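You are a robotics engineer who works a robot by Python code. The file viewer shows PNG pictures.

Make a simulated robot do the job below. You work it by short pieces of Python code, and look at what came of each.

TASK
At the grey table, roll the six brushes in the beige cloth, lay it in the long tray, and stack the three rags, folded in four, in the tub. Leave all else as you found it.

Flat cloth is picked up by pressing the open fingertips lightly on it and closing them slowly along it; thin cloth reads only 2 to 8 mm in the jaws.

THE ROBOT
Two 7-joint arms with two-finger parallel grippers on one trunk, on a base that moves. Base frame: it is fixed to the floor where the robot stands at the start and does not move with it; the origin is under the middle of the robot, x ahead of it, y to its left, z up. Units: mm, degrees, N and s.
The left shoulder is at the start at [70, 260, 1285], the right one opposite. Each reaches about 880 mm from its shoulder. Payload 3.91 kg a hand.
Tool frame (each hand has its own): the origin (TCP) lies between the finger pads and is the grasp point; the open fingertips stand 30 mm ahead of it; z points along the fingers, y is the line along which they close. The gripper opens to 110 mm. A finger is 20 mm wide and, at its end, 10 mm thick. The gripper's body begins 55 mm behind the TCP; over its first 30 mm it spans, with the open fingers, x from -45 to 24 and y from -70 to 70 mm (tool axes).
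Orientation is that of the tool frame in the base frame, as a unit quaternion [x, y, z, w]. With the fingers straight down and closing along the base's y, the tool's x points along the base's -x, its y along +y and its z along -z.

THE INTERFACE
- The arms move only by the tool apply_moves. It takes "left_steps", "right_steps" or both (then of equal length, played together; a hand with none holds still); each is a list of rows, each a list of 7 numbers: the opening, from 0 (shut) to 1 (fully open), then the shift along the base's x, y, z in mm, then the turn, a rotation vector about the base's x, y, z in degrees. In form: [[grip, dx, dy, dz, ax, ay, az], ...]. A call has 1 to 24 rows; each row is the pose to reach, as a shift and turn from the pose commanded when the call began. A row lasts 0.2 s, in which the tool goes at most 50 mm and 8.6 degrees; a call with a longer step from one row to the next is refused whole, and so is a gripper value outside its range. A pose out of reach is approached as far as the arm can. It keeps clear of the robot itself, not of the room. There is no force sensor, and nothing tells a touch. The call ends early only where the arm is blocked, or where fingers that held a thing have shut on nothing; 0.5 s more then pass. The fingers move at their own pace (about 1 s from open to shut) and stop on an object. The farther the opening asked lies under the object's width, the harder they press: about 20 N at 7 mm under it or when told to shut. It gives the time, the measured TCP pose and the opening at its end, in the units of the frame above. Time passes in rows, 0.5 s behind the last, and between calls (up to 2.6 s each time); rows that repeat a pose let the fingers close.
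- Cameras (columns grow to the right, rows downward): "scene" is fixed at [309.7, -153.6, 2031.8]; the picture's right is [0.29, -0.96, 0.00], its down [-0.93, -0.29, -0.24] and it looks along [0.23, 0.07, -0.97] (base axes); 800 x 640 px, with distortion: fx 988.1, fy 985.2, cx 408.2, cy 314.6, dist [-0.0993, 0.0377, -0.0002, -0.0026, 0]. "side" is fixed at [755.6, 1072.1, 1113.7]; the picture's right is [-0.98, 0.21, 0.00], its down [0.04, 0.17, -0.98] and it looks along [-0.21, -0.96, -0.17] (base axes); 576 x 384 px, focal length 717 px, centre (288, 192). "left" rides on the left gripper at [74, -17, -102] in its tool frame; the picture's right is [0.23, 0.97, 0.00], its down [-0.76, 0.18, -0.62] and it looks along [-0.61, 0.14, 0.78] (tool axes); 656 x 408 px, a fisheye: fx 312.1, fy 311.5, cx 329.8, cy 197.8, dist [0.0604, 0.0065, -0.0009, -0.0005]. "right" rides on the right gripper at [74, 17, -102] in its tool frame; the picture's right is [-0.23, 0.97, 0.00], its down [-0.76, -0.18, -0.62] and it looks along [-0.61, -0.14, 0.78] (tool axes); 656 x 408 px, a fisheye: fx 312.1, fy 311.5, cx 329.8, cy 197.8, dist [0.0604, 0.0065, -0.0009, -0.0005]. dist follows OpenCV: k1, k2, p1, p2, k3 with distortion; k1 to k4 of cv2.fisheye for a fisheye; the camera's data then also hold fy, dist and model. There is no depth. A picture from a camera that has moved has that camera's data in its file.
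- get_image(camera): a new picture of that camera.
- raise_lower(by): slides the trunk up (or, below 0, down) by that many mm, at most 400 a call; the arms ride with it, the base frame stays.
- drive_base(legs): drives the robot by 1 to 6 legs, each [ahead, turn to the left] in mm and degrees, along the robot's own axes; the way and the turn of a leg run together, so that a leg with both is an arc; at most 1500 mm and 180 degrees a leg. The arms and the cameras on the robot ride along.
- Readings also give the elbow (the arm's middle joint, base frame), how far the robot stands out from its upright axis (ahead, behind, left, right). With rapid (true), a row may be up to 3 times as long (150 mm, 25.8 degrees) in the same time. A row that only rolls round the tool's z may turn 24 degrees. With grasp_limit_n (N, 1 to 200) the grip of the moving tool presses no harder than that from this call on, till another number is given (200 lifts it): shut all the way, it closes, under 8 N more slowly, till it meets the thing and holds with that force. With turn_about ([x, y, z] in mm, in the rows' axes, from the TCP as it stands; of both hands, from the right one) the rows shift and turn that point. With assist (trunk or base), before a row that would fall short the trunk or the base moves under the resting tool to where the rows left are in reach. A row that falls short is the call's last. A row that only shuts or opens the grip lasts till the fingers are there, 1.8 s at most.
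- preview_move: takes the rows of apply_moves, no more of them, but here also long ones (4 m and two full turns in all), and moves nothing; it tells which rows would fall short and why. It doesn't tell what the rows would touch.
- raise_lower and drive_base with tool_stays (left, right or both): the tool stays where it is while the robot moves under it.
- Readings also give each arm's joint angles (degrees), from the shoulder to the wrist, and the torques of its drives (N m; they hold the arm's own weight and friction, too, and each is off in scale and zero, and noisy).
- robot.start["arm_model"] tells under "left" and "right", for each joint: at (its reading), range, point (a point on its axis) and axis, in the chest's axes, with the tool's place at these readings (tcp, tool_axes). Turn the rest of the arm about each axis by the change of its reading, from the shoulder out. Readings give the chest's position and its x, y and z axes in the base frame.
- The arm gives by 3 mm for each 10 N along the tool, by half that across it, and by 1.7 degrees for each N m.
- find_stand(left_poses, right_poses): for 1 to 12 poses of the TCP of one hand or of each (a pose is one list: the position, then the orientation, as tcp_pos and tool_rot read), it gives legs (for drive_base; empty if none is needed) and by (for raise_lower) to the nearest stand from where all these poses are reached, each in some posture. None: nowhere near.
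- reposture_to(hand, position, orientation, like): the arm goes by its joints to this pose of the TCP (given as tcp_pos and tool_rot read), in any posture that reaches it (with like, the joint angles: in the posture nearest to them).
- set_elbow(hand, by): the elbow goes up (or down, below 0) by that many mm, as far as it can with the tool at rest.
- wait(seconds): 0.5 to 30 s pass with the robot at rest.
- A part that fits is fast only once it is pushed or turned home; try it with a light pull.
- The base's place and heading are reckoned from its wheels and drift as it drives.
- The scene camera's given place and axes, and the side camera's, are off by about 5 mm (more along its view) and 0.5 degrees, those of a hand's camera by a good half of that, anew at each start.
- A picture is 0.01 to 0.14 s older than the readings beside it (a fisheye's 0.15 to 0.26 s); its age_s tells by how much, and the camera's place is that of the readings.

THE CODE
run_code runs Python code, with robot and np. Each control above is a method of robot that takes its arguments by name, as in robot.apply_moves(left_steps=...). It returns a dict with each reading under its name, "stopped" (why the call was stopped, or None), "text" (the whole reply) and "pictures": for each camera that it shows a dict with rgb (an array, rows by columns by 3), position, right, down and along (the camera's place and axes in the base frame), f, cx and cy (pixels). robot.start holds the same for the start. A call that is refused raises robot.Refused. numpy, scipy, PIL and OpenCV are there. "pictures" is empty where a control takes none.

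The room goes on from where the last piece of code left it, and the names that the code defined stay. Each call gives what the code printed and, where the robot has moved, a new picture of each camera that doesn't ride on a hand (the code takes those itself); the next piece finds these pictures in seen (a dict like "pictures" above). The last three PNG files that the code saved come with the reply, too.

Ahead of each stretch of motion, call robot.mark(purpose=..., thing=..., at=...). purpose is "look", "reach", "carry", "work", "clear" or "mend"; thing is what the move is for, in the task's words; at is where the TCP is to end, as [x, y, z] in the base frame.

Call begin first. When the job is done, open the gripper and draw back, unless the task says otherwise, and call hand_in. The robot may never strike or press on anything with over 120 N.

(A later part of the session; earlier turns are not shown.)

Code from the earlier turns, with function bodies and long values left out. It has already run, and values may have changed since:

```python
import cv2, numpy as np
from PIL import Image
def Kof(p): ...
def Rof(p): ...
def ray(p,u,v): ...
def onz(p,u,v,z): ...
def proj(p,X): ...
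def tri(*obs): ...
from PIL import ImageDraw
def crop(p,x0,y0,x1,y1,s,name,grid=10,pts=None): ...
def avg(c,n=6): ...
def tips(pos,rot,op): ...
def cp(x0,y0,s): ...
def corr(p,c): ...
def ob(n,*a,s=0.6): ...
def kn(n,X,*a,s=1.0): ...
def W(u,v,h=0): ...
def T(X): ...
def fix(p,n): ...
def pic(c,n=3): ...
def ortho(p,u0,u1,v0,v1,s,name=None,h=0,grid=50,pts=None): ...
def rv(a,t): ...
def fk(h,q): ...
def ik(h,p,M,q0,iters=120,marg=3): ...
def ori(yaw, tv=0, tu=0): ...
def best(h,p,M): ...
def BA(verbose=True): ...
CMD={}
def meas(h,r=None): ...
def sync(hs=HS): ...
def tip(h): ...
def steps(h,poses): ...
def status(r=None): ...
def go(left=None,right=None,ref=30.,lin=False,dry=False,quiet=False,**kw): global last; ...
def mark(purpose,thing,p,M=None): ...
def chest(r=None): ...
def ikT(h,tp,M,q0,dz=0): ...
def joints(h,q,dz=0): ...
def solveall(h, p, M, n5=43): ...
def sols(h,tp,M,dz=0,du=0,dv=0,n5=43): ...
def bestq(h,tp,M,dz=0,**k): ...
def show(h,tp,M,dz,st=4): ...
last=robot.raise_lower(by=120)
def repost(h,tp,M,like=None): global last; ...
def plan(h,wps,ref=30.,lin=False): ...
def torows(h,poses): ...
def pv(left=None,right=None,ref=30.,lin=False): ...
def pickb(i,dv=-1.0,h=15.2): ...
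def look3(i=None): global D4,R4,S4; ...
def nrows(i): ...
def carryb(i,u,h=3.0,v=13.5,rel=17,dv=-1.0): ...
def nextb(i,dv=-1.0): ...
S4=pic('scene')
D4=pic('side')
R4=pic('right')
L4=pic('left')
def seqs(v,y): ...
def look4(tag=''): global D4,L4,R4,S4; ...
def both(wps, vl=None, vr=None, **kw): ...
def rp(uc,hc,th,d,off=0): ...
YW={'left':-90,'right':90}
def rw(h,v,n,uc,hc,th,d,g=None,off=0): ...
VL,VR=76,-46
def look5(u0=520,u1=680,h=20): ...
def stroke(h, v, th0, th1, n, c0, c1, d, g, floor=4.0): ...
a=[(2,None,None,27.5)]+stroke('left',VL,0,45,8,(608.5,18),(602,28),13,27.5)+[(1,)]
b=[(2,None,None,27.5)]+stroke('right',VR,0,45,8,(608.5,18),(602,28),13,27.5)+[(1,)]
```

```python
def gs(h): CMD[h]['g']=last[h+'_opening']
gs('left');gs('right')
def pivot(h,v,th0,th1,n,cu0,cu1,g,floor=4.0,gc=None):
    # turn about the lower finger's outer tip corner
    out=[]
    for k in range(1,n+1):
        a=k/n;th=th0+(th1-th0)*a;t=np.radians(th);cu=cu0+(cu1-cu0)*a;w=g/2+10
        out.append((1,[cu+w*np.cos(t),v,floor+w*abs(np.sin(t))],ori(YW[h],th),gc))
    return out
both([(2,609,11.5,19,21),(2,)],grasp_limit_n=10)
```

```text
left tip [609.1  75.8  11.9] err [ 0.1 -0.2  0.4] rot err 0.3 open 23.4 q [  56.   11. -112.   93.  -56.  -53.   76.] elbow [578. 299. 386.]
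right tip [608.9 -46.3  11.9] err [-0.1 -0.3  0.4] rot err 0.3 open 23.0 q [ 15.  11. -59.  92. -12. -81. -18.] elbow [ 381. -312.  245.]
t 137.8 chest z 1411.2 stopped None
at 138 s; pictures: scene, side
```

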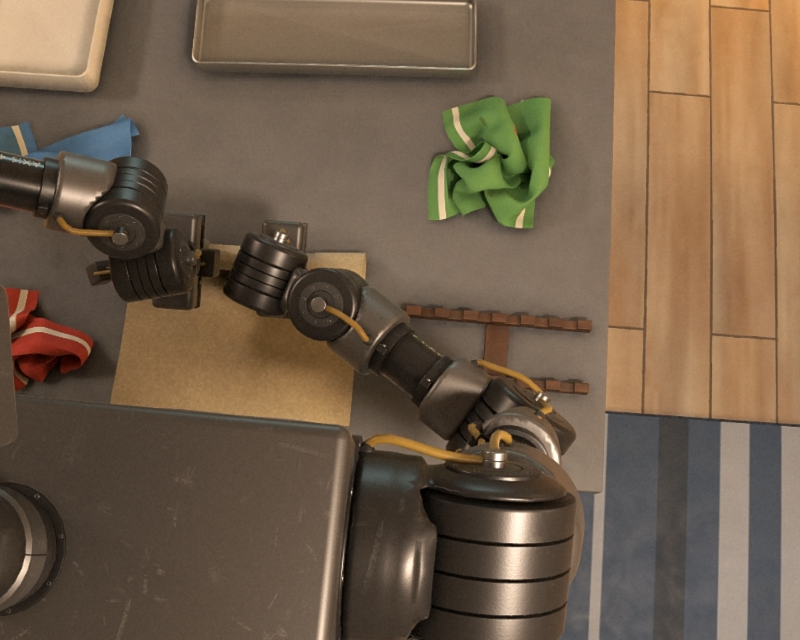

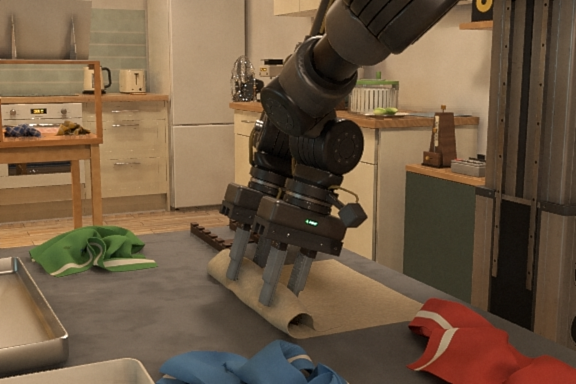

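```python
go(left=pivot('left',VL,19,48,6,588.7,590,23,3.5,18)+[(1,)],right=pivot('right',VR,19,48,6,588.7,590,23,3.5,18)+[(1,)],lin=True)
look5()
```

```text
t: 139.9
left_tcp_pos: [551.4, 201.3, 840.1]
left_tool_rot: [0.571, 0.712, 0.319, 0.254]
left_opening: 17.9
left_joint angles: [53.7, 3.6, -133.1, 94.3, -39.5, -87.4, 82.5]
left_joint torques: [14.97, -4.11, 4.54, 4.58, 0.12, -0.77, 0.03]
left_elbow: [495.0, 372.0, 1164.0]
right_tcp_pos: [578.3, 81.9, 839.4]
right_tool_rot: [0.712, -0.573, 0.252, -0.318]
right_opening: 17.9
right_joint angles: [49.6, 3.2, -140.3, 90.9, 30.7, -87.1, 19.7]
right_joint torques: [19.5, -2.47, 3.42, 2.97, 0.79, -0.23, 0.05]
right_elbow: [589.0, -142.0, 1142.0]
left joints allow a turn about the tool's z of: [300.0, -150.0]
right joints allow a turn about the tool's z of: [270.0, -260.0]
trunk travel left (down, up): [-915.0, 25.0]
robot x, y, heading: [197.8, 38.1, 12.7]
stands out: [440.0, 280.0, 330.0, 330.0]
chest position: [197.7, 39.3, 1411.2]
chest axes: [[0.9762, 0.217, -0.0001], [-0.217, 0.9762, -0.0003], [0.0, 0.0004, 1.0]]
stopped in row 7 (right hand): the held thing left the tool; the commanded pose is now the measured one
Traceback (most recent call last):
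  File "code47", line 2, in <module>
    go(left=pivot('left',VL,19,48,6,588.7,590,23,3.5,18)+[(1,)],right=pivot('right',VR,19,48,6,588.7,590,23,3.5,18)+[(1,)],lin=True)
    ~~^^^^^^^^^^^^^^^^^^^^^^^^^^^^^^^^^^^^^^^^^^^^^^^^^^^^^^^^^^^^^^^^^^^^^^^^^^^^^^^^^^^^^^^^^^^^^^^^^^^^^^^^^^^^^^^^^^^^^^^^^^^^^^
  File "code11", line 59, in go
    print(last['text']); sync(list(PL)); raise RuntimeError('stopped')
                                         ^^^^^^^^^^^^^^^^^^^^^^^^^^^^^
RuntimeError: stopped
at 140 s; pictures: scene, side
```

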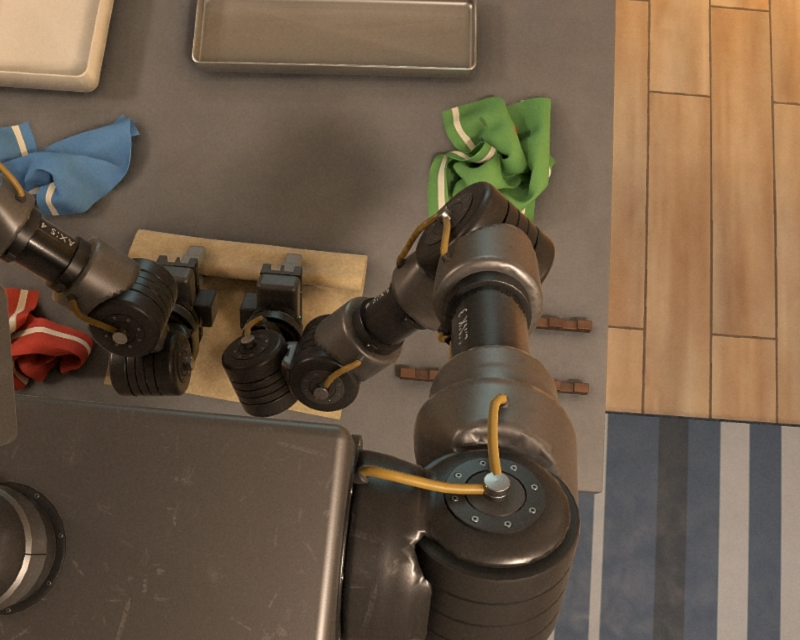

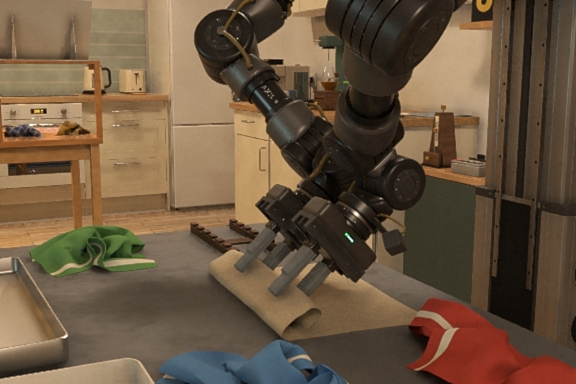

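```python
status();look5()
```

```text
left tip [604.4  76.2  20.1] err [0. 0. 0.] rot err 0.0 open 17.9 q [  54.    4. -133.   94.  -40.  -87.   82.] elbow [564. 255. 364.]
right tip [604.5 -46.2  19.3] err [0. 0. 0.] rot err 0.0 open 17.9 q [  50.    3. -140.   91.   31.  -87.   20.] elbow [ 544. -267.  342.]
t 139.9 chest z 1411.2 stopped stopped in row 7 (right hand): the held thing left the tool; the commanded pose is now the measured one
at 140 s; pictures: b.png, a.png, c.png
```

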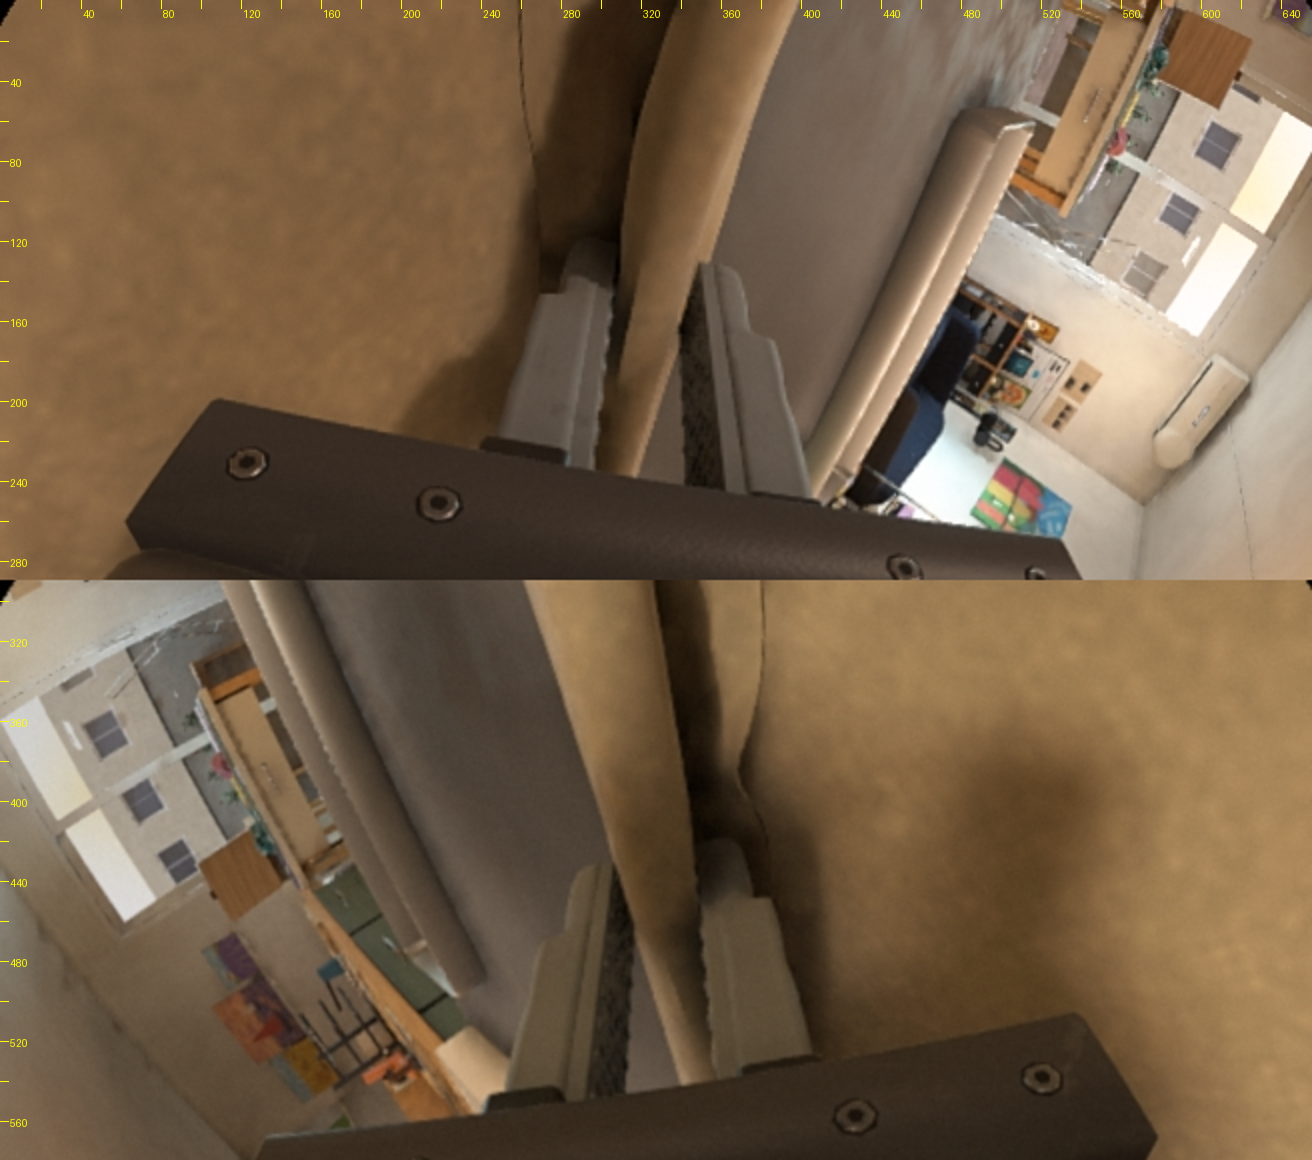

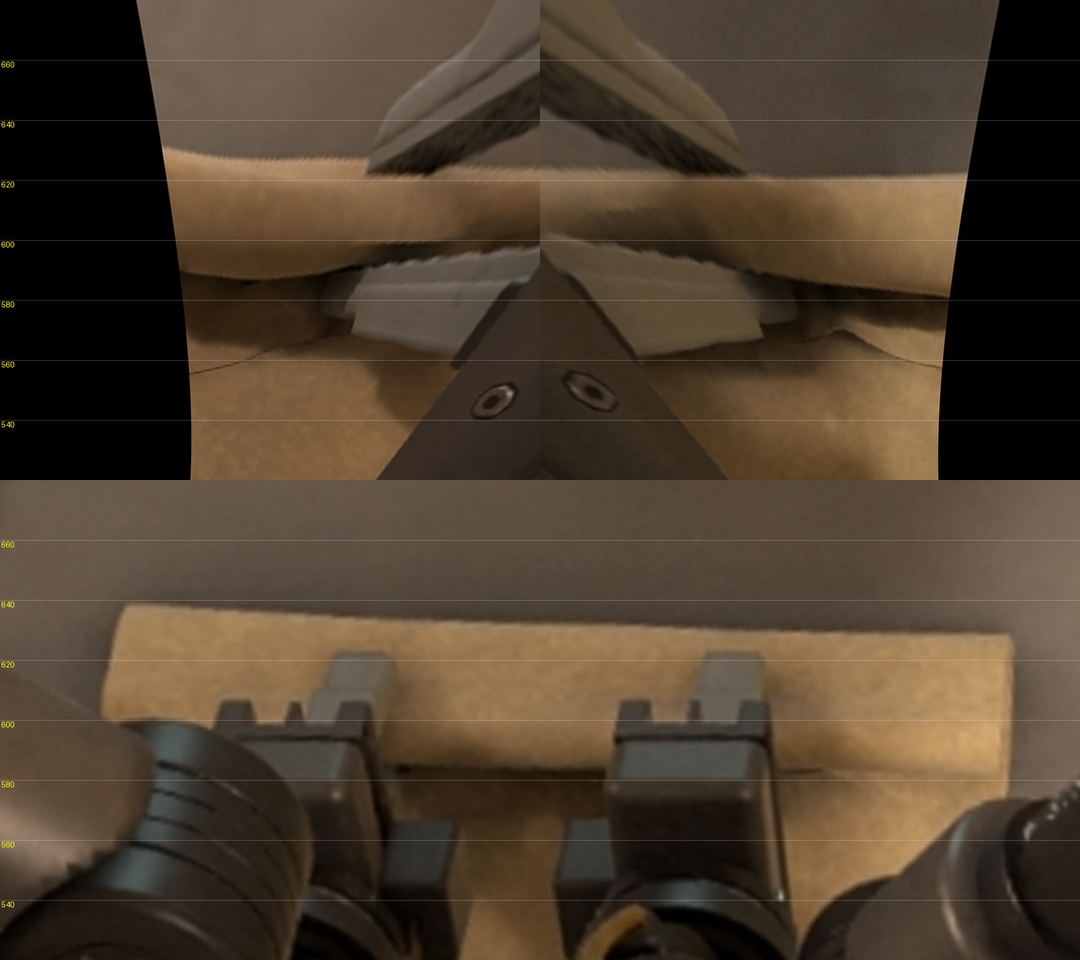

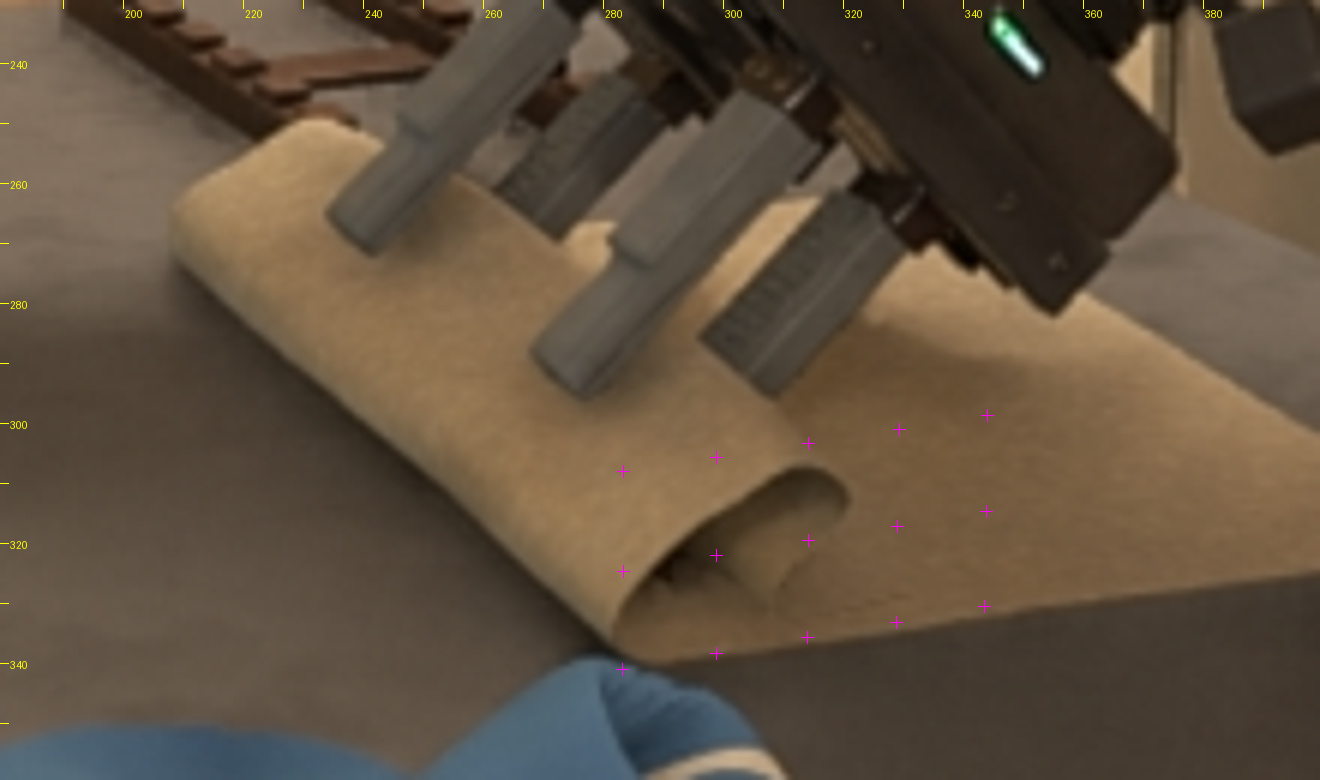

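```python
gs('left');gs('right')
def nearpath(h,v,keys):
    # keys: (rows, corner u, corner h, tilt, opening) of the near finger's outer tip corner
    ts=np.cumsum([k[0] for k in keys]);K=np.array([k[1:] for k in keys],float);out=[]
    for t in range(1,ts[-1]+1):
        cu,ch,th,g=[np.interp(t,ts,K[:,i]) for i in range(4)];a=np.radians(th);w=g/2+10
        out.append((1,[cu+w*np.cos(a),v,ch+w*np.sin(a)],ori(YW[h],th),g))
    return out
keys=[(0,591.7,5.9,48,18),(3,592,6.5,40,48),(5,596,5,4,72),(7,624,4.8,0,72),(4,635,15,0,72),(3,634,48,0,72)]
mark('mend','brushes rolled in the beige cloth',[680,VR,48],ori(90))
a,b=nearpath('left',VL,keys),nearpath('right',VR,keys)
if pv(left=a,right=b,lin=True):
    go(left=a[:15]+[(1,)],right=b[:15]+[(1,)],lin=True)
    look5(560,720)
```

```text
left 22 rows; max step 11.0 mm 7.2 deg
right 22 rows; max step 11.0 mm 7.2 deg
every row is in reach
left tip [669.7  76.5   4.3] err [-0.3  0.5 -0.5] rot err 0.5 open 72.5 q [  58.    7. -102.   66.  -62.  -22.   57.] elbow [592. 272. 402.]
right tip [669.9 -45.7   5.2] err [-0.1  0.3  0.4] rot err 0.2 open 71.8 q [ 18.  -7. -25.  70. -26. -88. -39.] elbow [ 411. -205.  258.]
t 143.7 chest z 1411.5 stopped None
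at 144 s; pictures: scene, side, b.png, a.png, c.png
```

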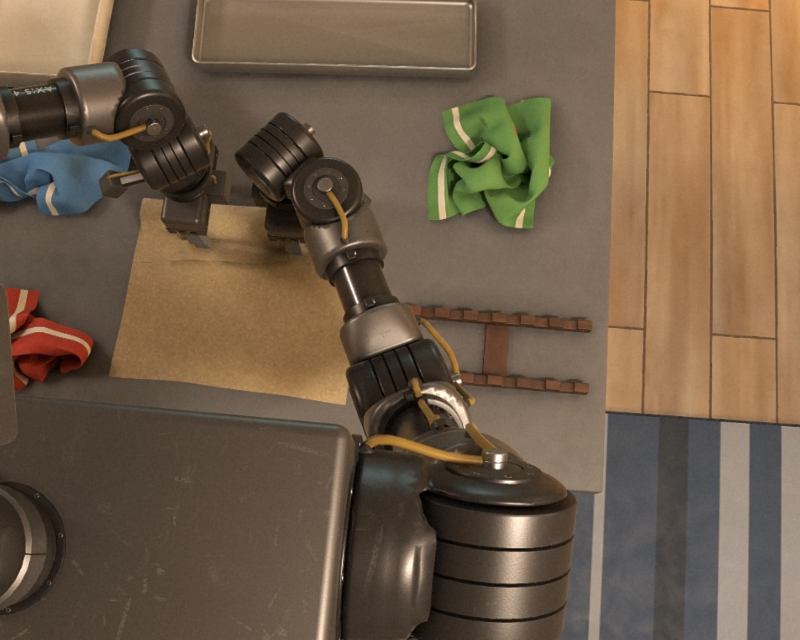

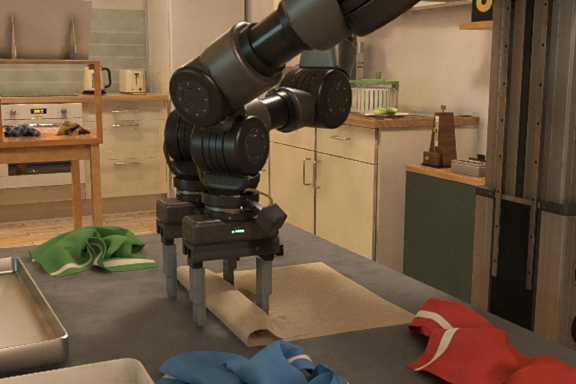

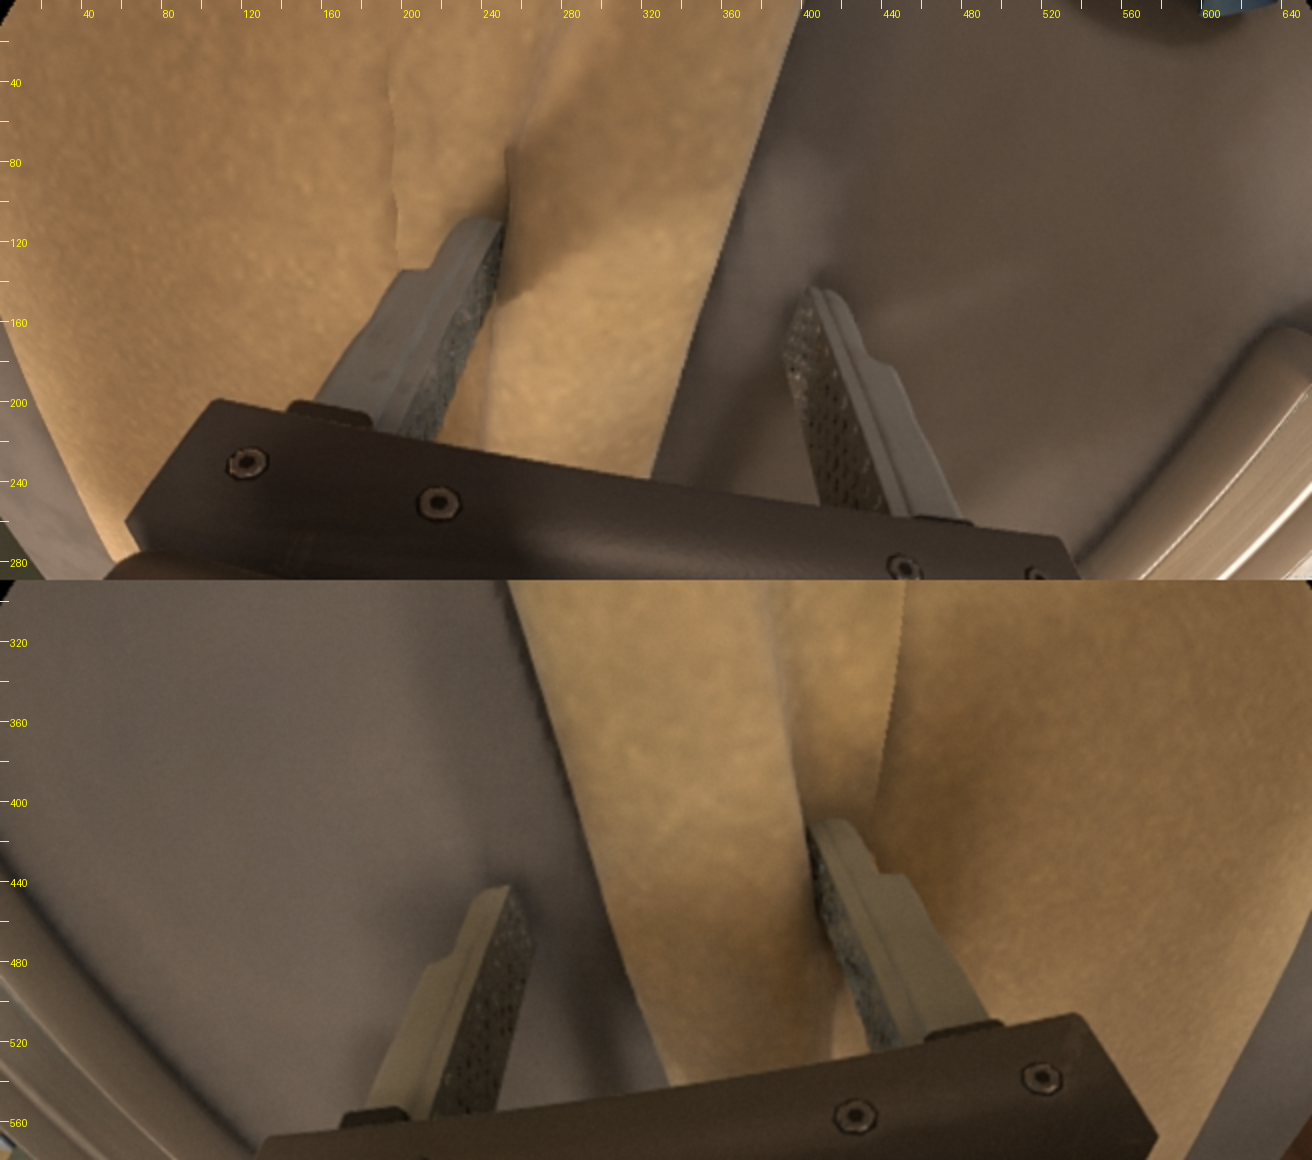

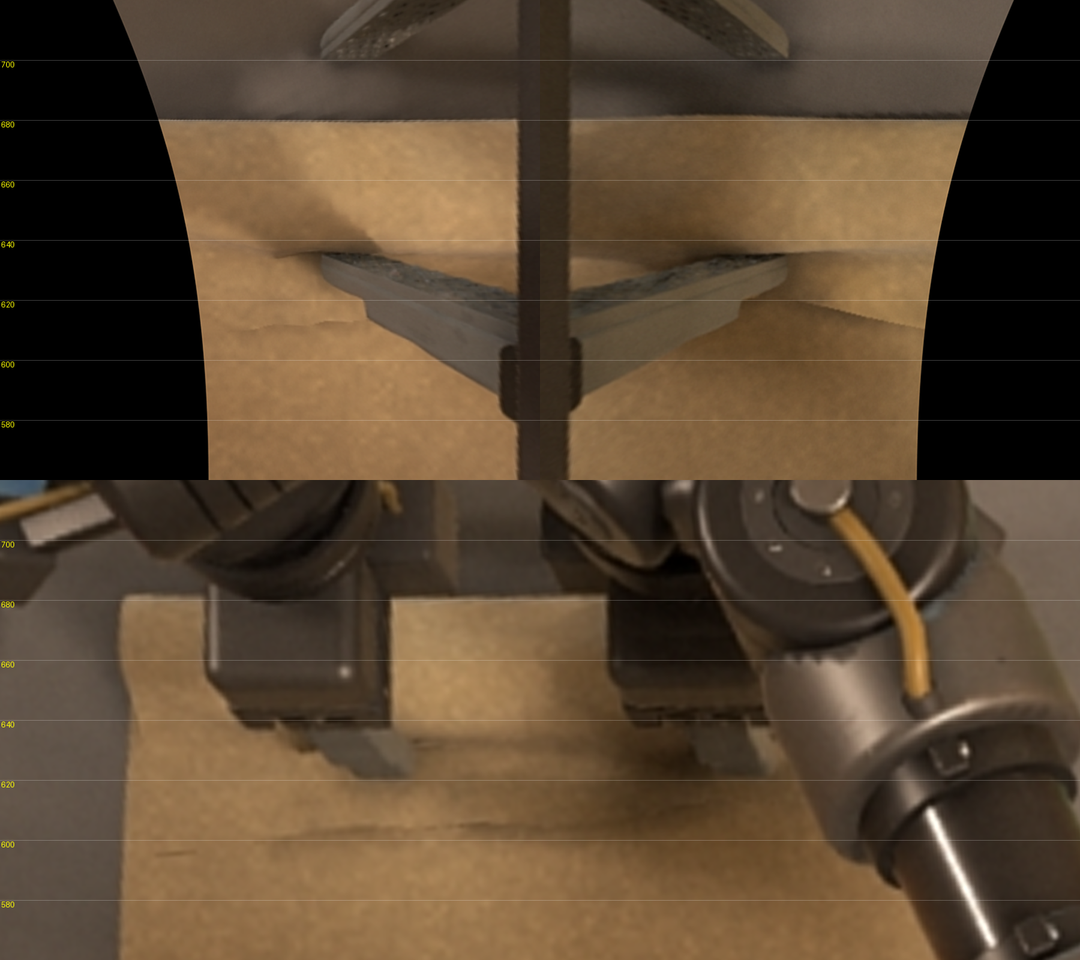

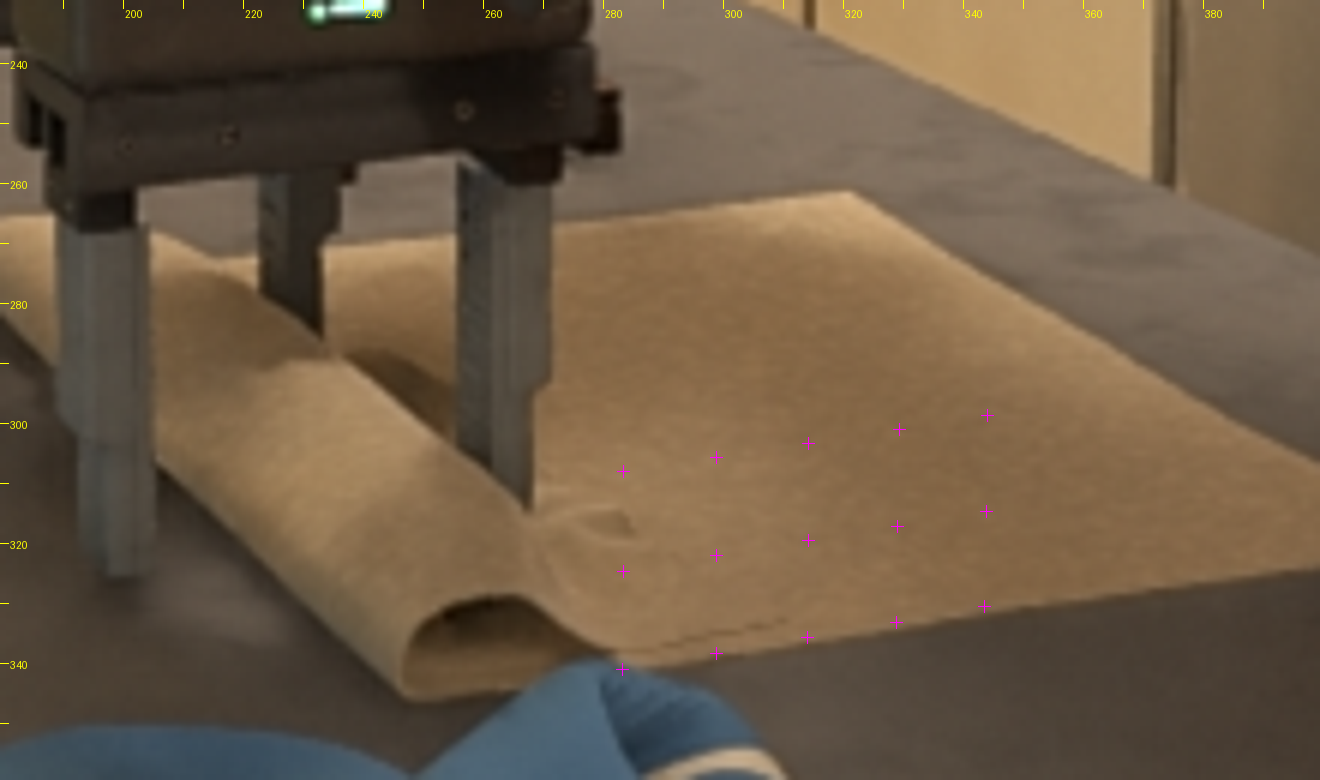

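```python
S4=pic('scene');ortho(S4,400,720,-170,200,3,'a.png',h=1,grid=20)
VL2,VR2=108,-80
def sq(h,v0,v): 
    y=YW[h]
    return [(3,[680,v0,14]),(3,[676,v0,48]),(9,[467,v,22],None,30),(3,[467,v,0]),(3,[479,v,0]),(5,[500,v,60]),(6,[590,v,130]),(7,[700,v,120],ori(y,15)),(6,[790,v,25],ori(y,30))]
pv(left=sq('left',VL,VL2),right=sq('right',VR,VR2))
```

```text
left 45 rows; max step 34.7 mm 2.5 deg
right 45 rows; max step 34.8 mm 2.5 deg
right hand would fall short: row 4, 5, 6, 7, 8, 9, 10, 11, 12, 13, 14, 15, 16, 17, 18, 19, 20, 21 (row 4: the arm would meet the robot's body; short by 13.0 mm and 0.0 degrees; another posture of the arm reaches the last pose; with assist the robot looks for a place from which the rows are in reach)
at 144 s; pictures: scene, side, a.png
```

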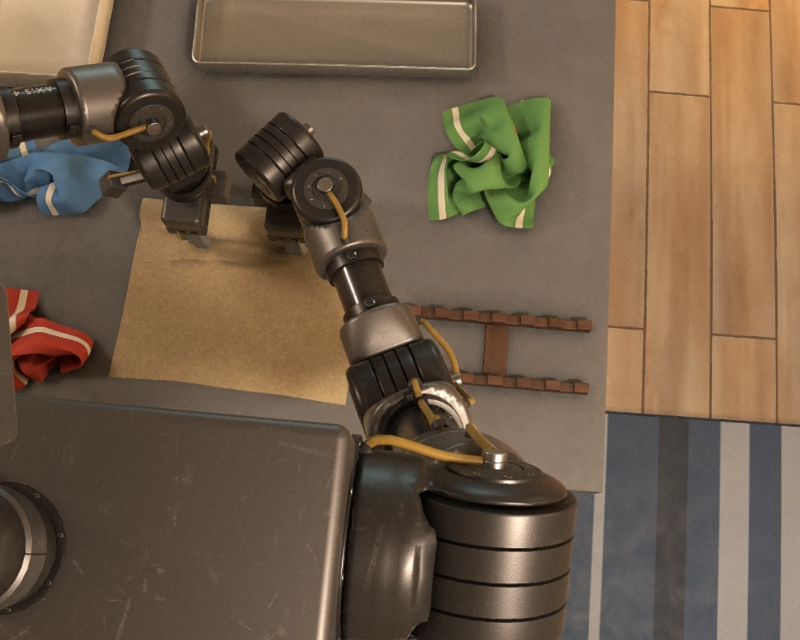

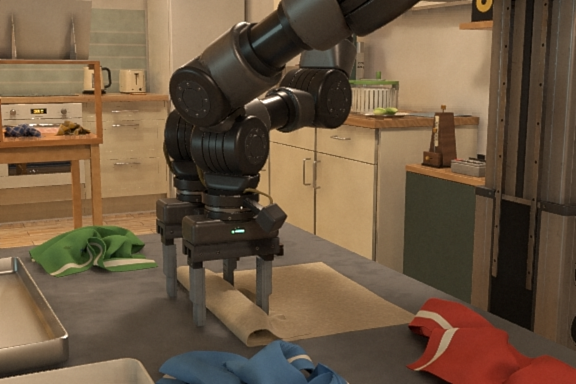

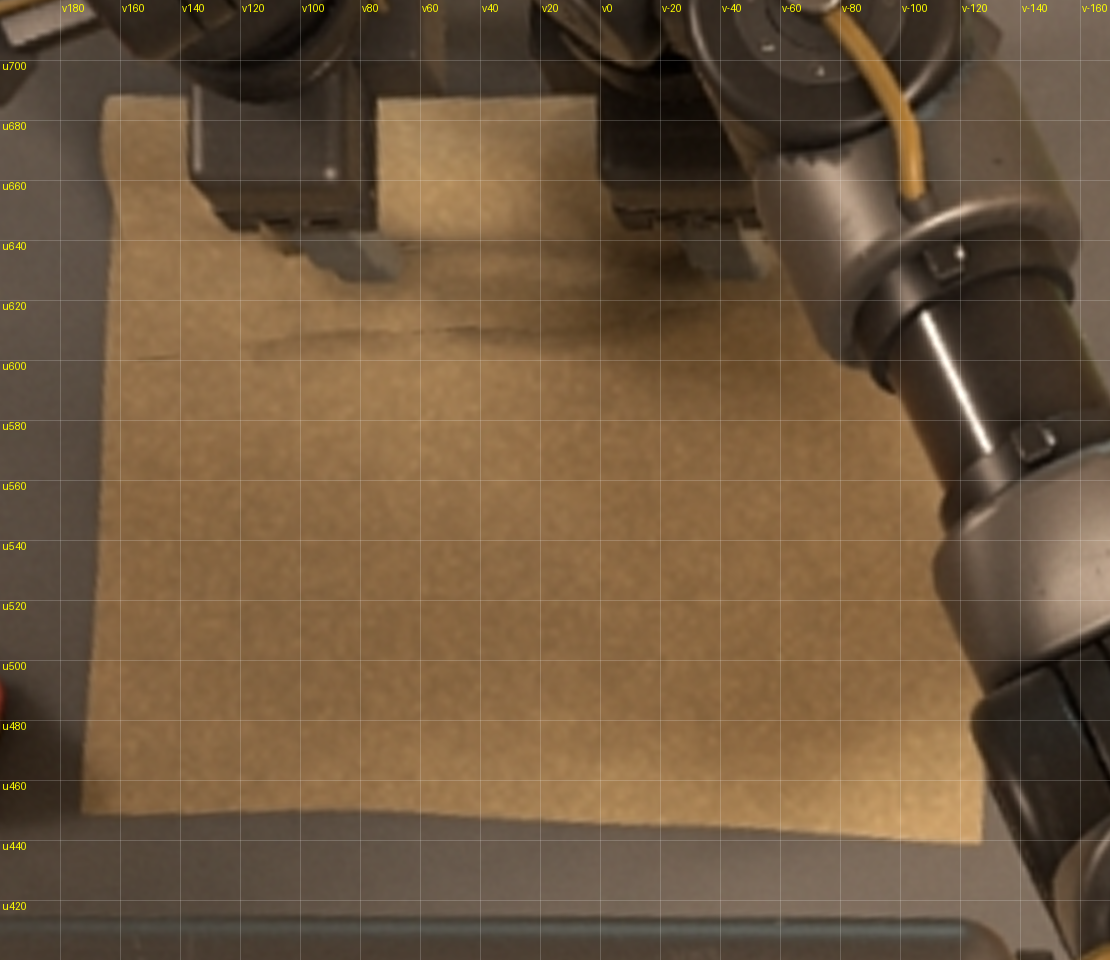

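```python
show('right',tip('right'),ori(90),0)
mark('reach','beige cloth, near edge',[465,VR2,0],ori(90))
last=robot.set_elbow(hand='right',by=160);status()
pv(left=sq('left',VL,VL2),right=sq('right',VR,VR2))
```

```text
sw  -26 [  20.  -21.  -24.   59.   68.  -79. -128.    2.] [ 415. -119.  286.]
   sw  -12 [  18.  -15.  -31.   65.   52.  -87. -108.    8.] [ 407. -153.  269.]
   sw    0 [ 16.  -9. -28.  72.   0. -90. -61.  14.] [ 399. -195.  255.]
   sw   12 [ 22.  -7. -23.  65. -52. -87. -15.  16.] [ 438. -210.  269.]
   sw   26 [ 28.  -4. -29.  59. -68. -79.   6.  16.] [ 471. -222.  286.]
   sw   81 [ 49.   2. -78.  58. -72. -39.  44.  12.] [ 560. -250.  361.]
   sw   94 [ 54.   2. -91.  59. -68. -29.  52.  16.] [ 579. -247.  384.]
   sw  111 [  62.   -0. -110.   63.  -60.  -16.   63.   23.] [ 601. -236.  420.]
   sw  124 [  68.   -3. -124.   65.  -52.   -8.   72.   20.] [ 613. -220.  448.]
   sw  140 [  74.   -8. -140.   68.  -40.    1.   84.    7.] [ 621. -191.  480.]
left tip [670.2  76.    4.4] err [ 0.2 -0.  -0.4] rot err 0.4 open 72.5 q [  59.    7. -102.   67.  -62.  -22.   57.] elbow [592. 272. 402.]
right tip [669.4 -46.2   4.7] err [-0.6 -0.2 -0.1] rot err 0.4 open 71.8 q [ 57.   1. -98.  60. -65. -24.  56.] elbow [ 585. -242.  393.]
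t 146.3 chest z 1410.4 stopped None
left 45 rows; max step 34.7 mm 2.5 deg
right 45 rows; max step 34.8 mm 2.5 deg
every row is in reach
at 146 s; pictures: scene, side
```

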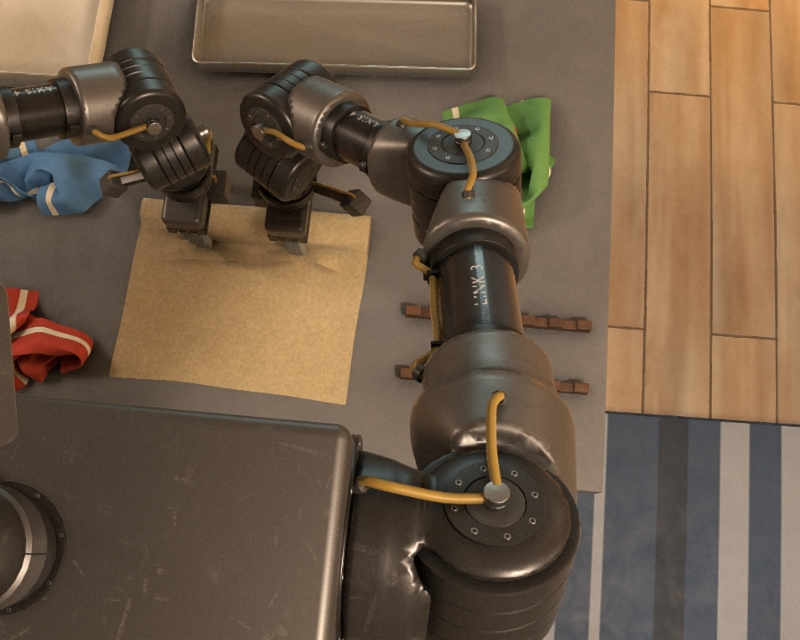

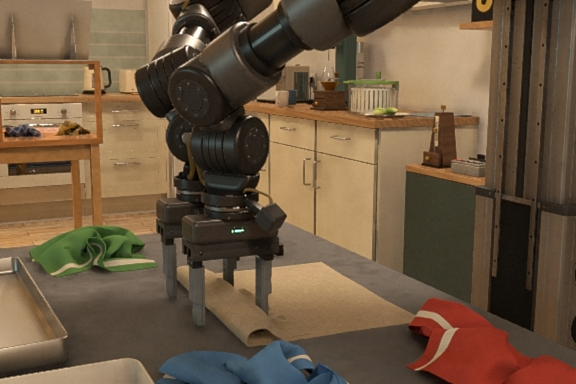

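```python
VL2,VR2=115,-72
go(left=[(3,[677,VL,13]),(3,[674,VL,44]),(9,[470,VL2,14],None,30)],right=[(3,[677,VR,13]),(3,[674,VR,44]),(9,[463,VR2,14],None,30)])
look5(420,720,h=1)
```

```text
left tip [470.4 115.2  13.7] err [ 0.4  0.2 -0.3] rot err 0.4 open 30.4 q [  50.   17. -108.  106.  -71.  -45.   88.] elbow [547. 339. 358.]
right tip [462.5 -72.6  14.3] err [-0.5 -0.6  0.3] rot err 0.2 open 29.6 q [  52.    7. -112.  102.  -71.  -42.   95.] elbow [ 561. -284.  361.]
t 149.8 chest z 1411.3 stopped None
at 150 s; pictures: scene, side, b.png, a.png, c.png
```

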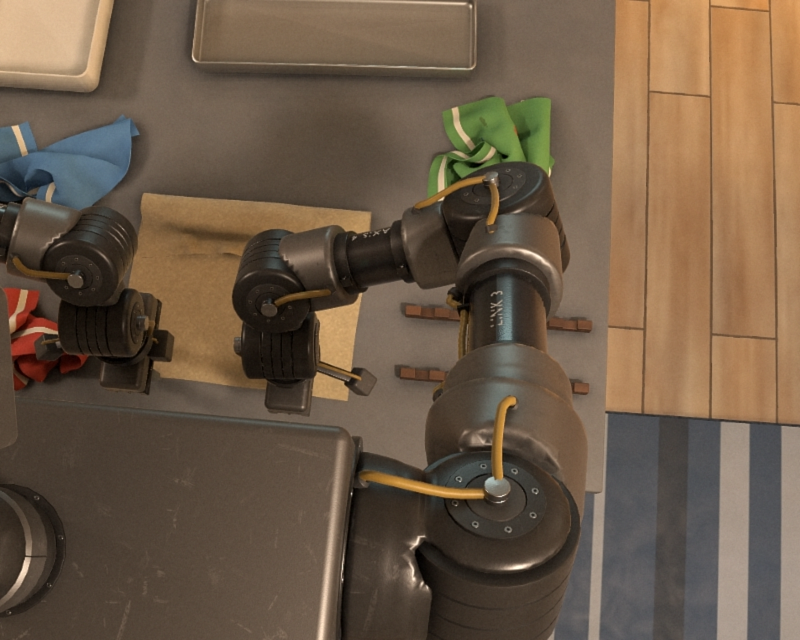

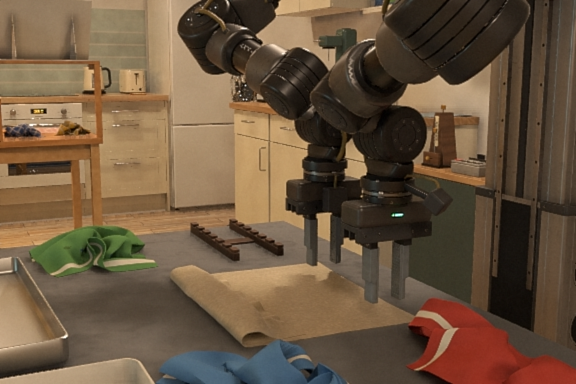

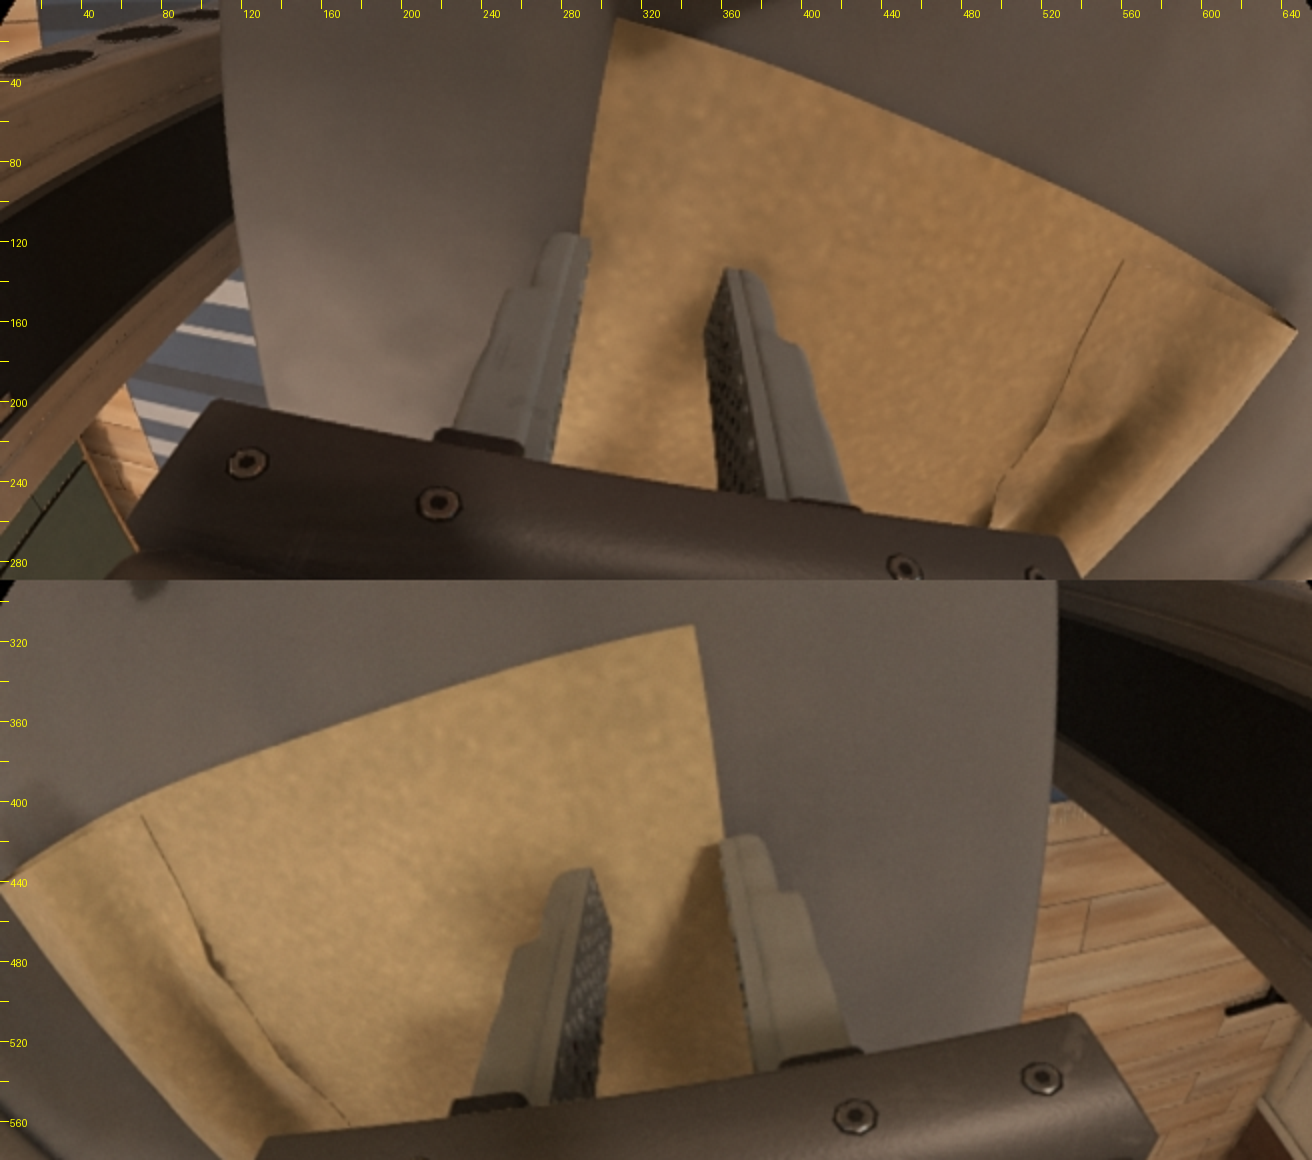

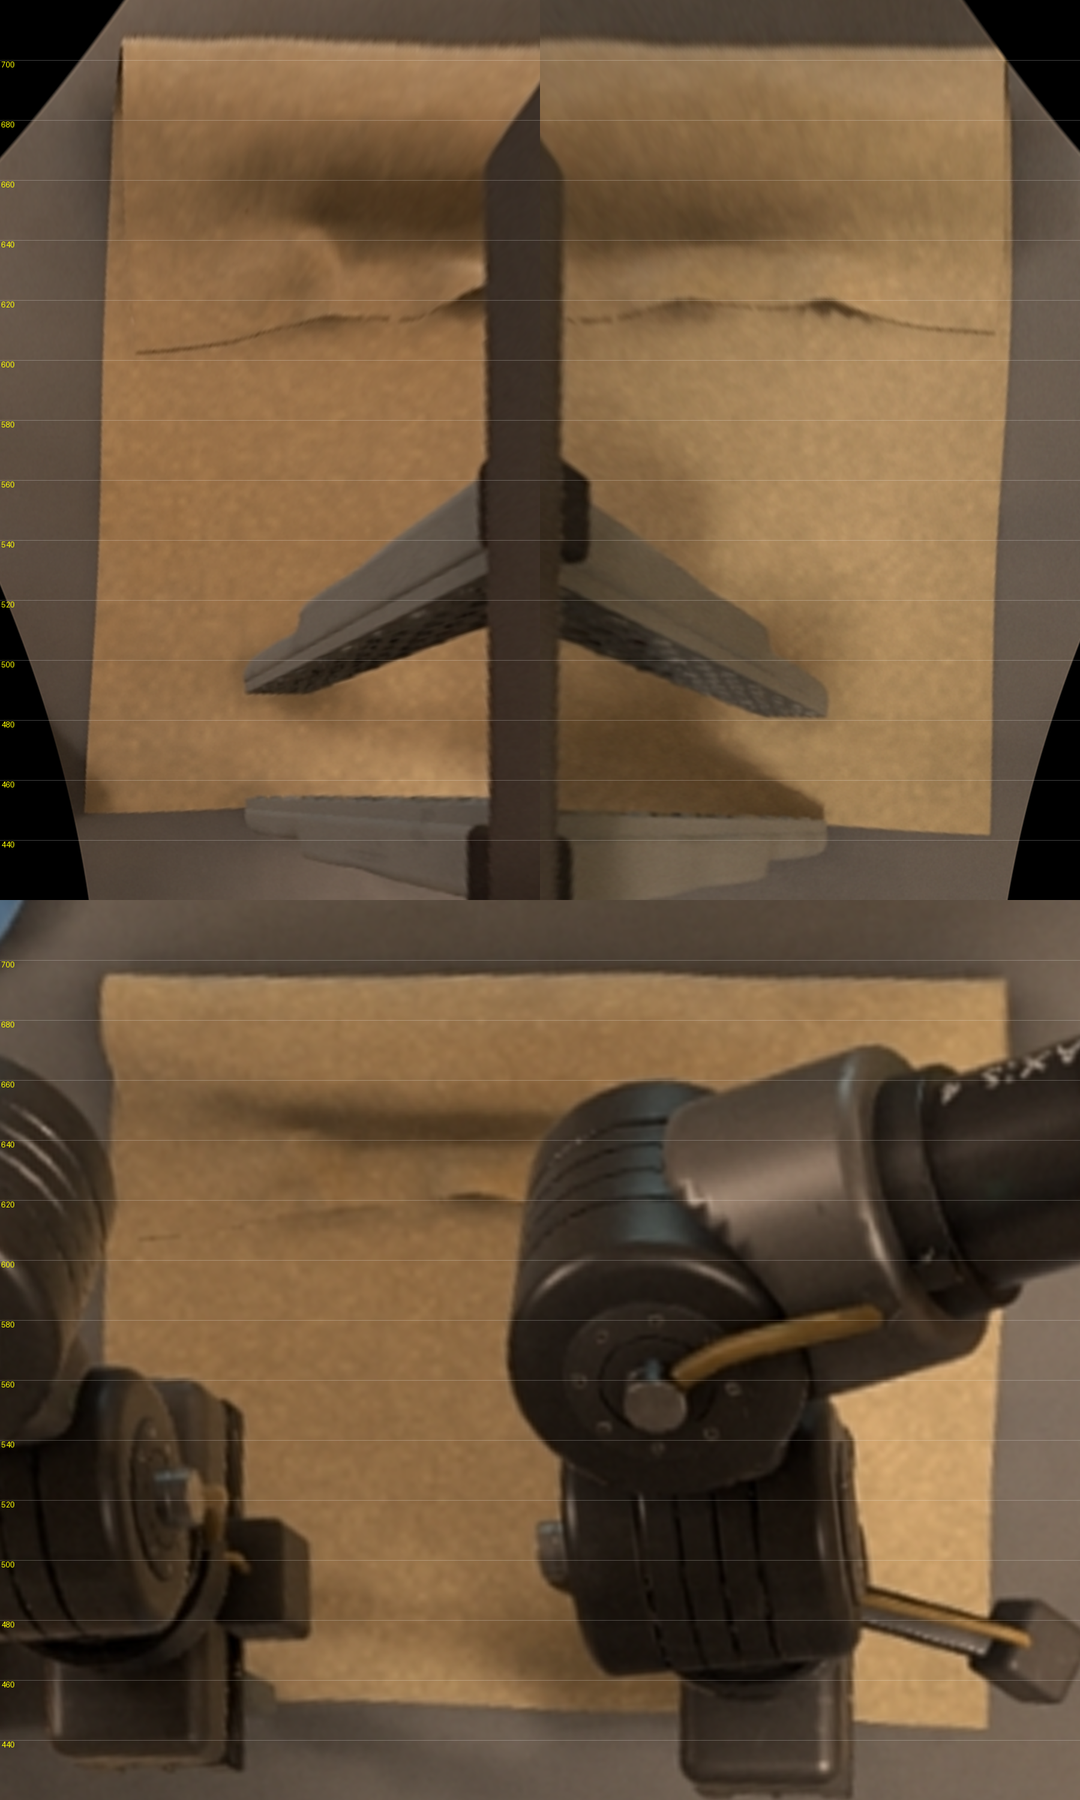

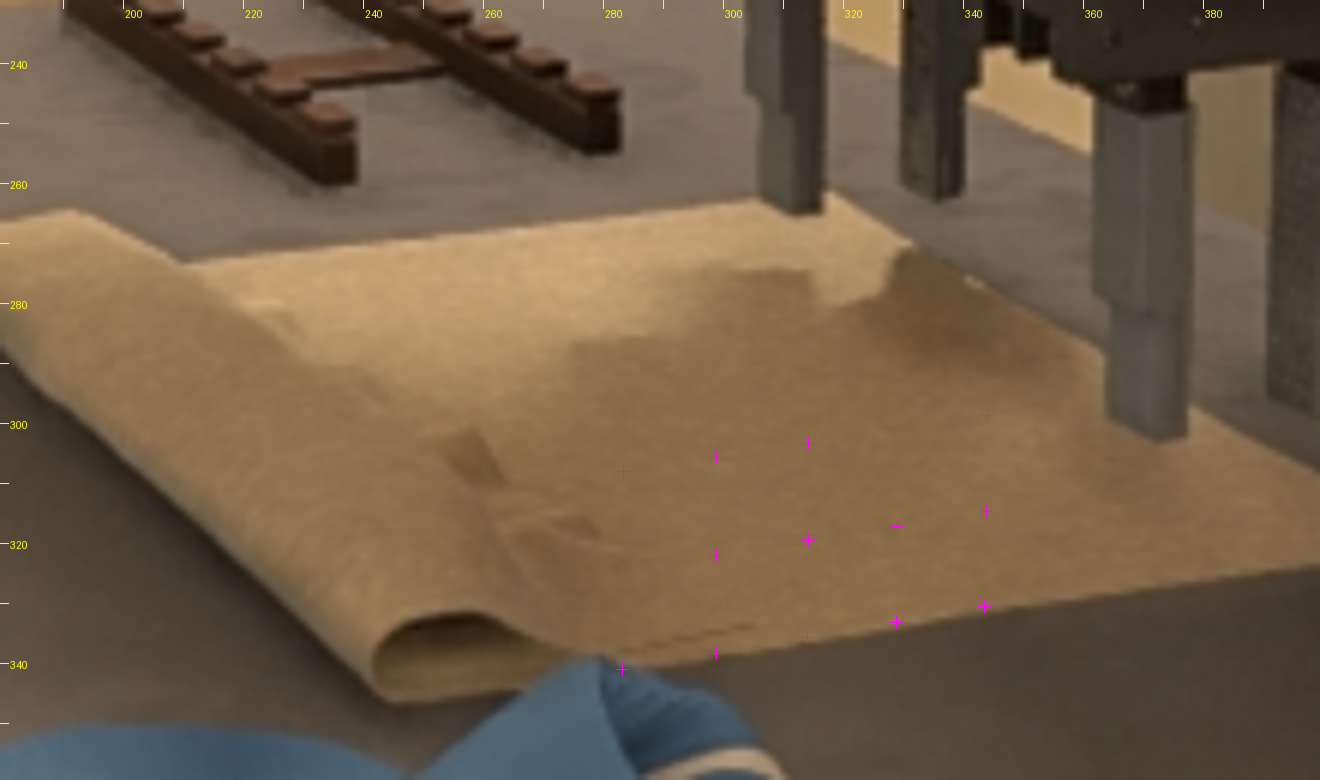

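```python
def pinch2(L_=None,R_=None,n=7,press=-0.7):
    # each: (start point u,v), (end point u,v); the hand is already above with its opening set
    f=lambda a:None if a is None else [(3,[*a[0],press]),(1,),(n,[*a[1],press],None,0),(2,)]
    return go(left=f(L_),right=f(R_),lin=True,grasp_limit_n=200)
mark('work','beige cloth, wrapped over the brushes',[785,VR2-9,20],ori(90,30))
pinch2(((473,VL2),(485,VL2)),((467,VR2),(479,VR2)))
assert last['left_opening']>1 and last['right_opening']>1
go(left=[(4,[497,VL2,40]),(5,[560,VL2-3,95]),(5,[660,VL2-7,108],ori(-90,12))],right=[(4,[491,VR2,40]),(5,[558,VR2-3,95]),(5,[662,VR2-7,108],ori(90,12))])
look5(560,760,h=20)
```

```text
left tip [483.5 114.3   1.3] err [-1.5 -0.7  2. ] rot err 0.3 open 2.0 q [  49.   18. -107.  102.  -67.  -44.   81.] elbow [546. 341. 356.]
right tip [478.  -71.8   1.1] err [-1.   0.2  1.8] rot err 0.3 open 2.0 q [  52.    8. -112.   97.  -68.  -41.   88.] elbow [ 560. -289.  360.]
t 152.5 chest z 1411.3 stopped None
left tip [660.2 107.8 107.9] err [ 0.2 -0.2 -0.1] rot err 0.4 open 2.0 q [  72.   16. -111.  101.  -66.  -33.   83.] elbow [624. 328. 483.]
right tip [661.6 -79.1 108.1] err [-0.4 -0.1  0.1] rot err 0.2 open 2.0 q [  75.    8. -115.   97.  -65.  -30.   88.] elbow [ 633. -290.  494.]
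t 156.0 chest z 1411.9 stopped None
at 156 s; pictures: scene, side, b.png, a.png, c.png
```

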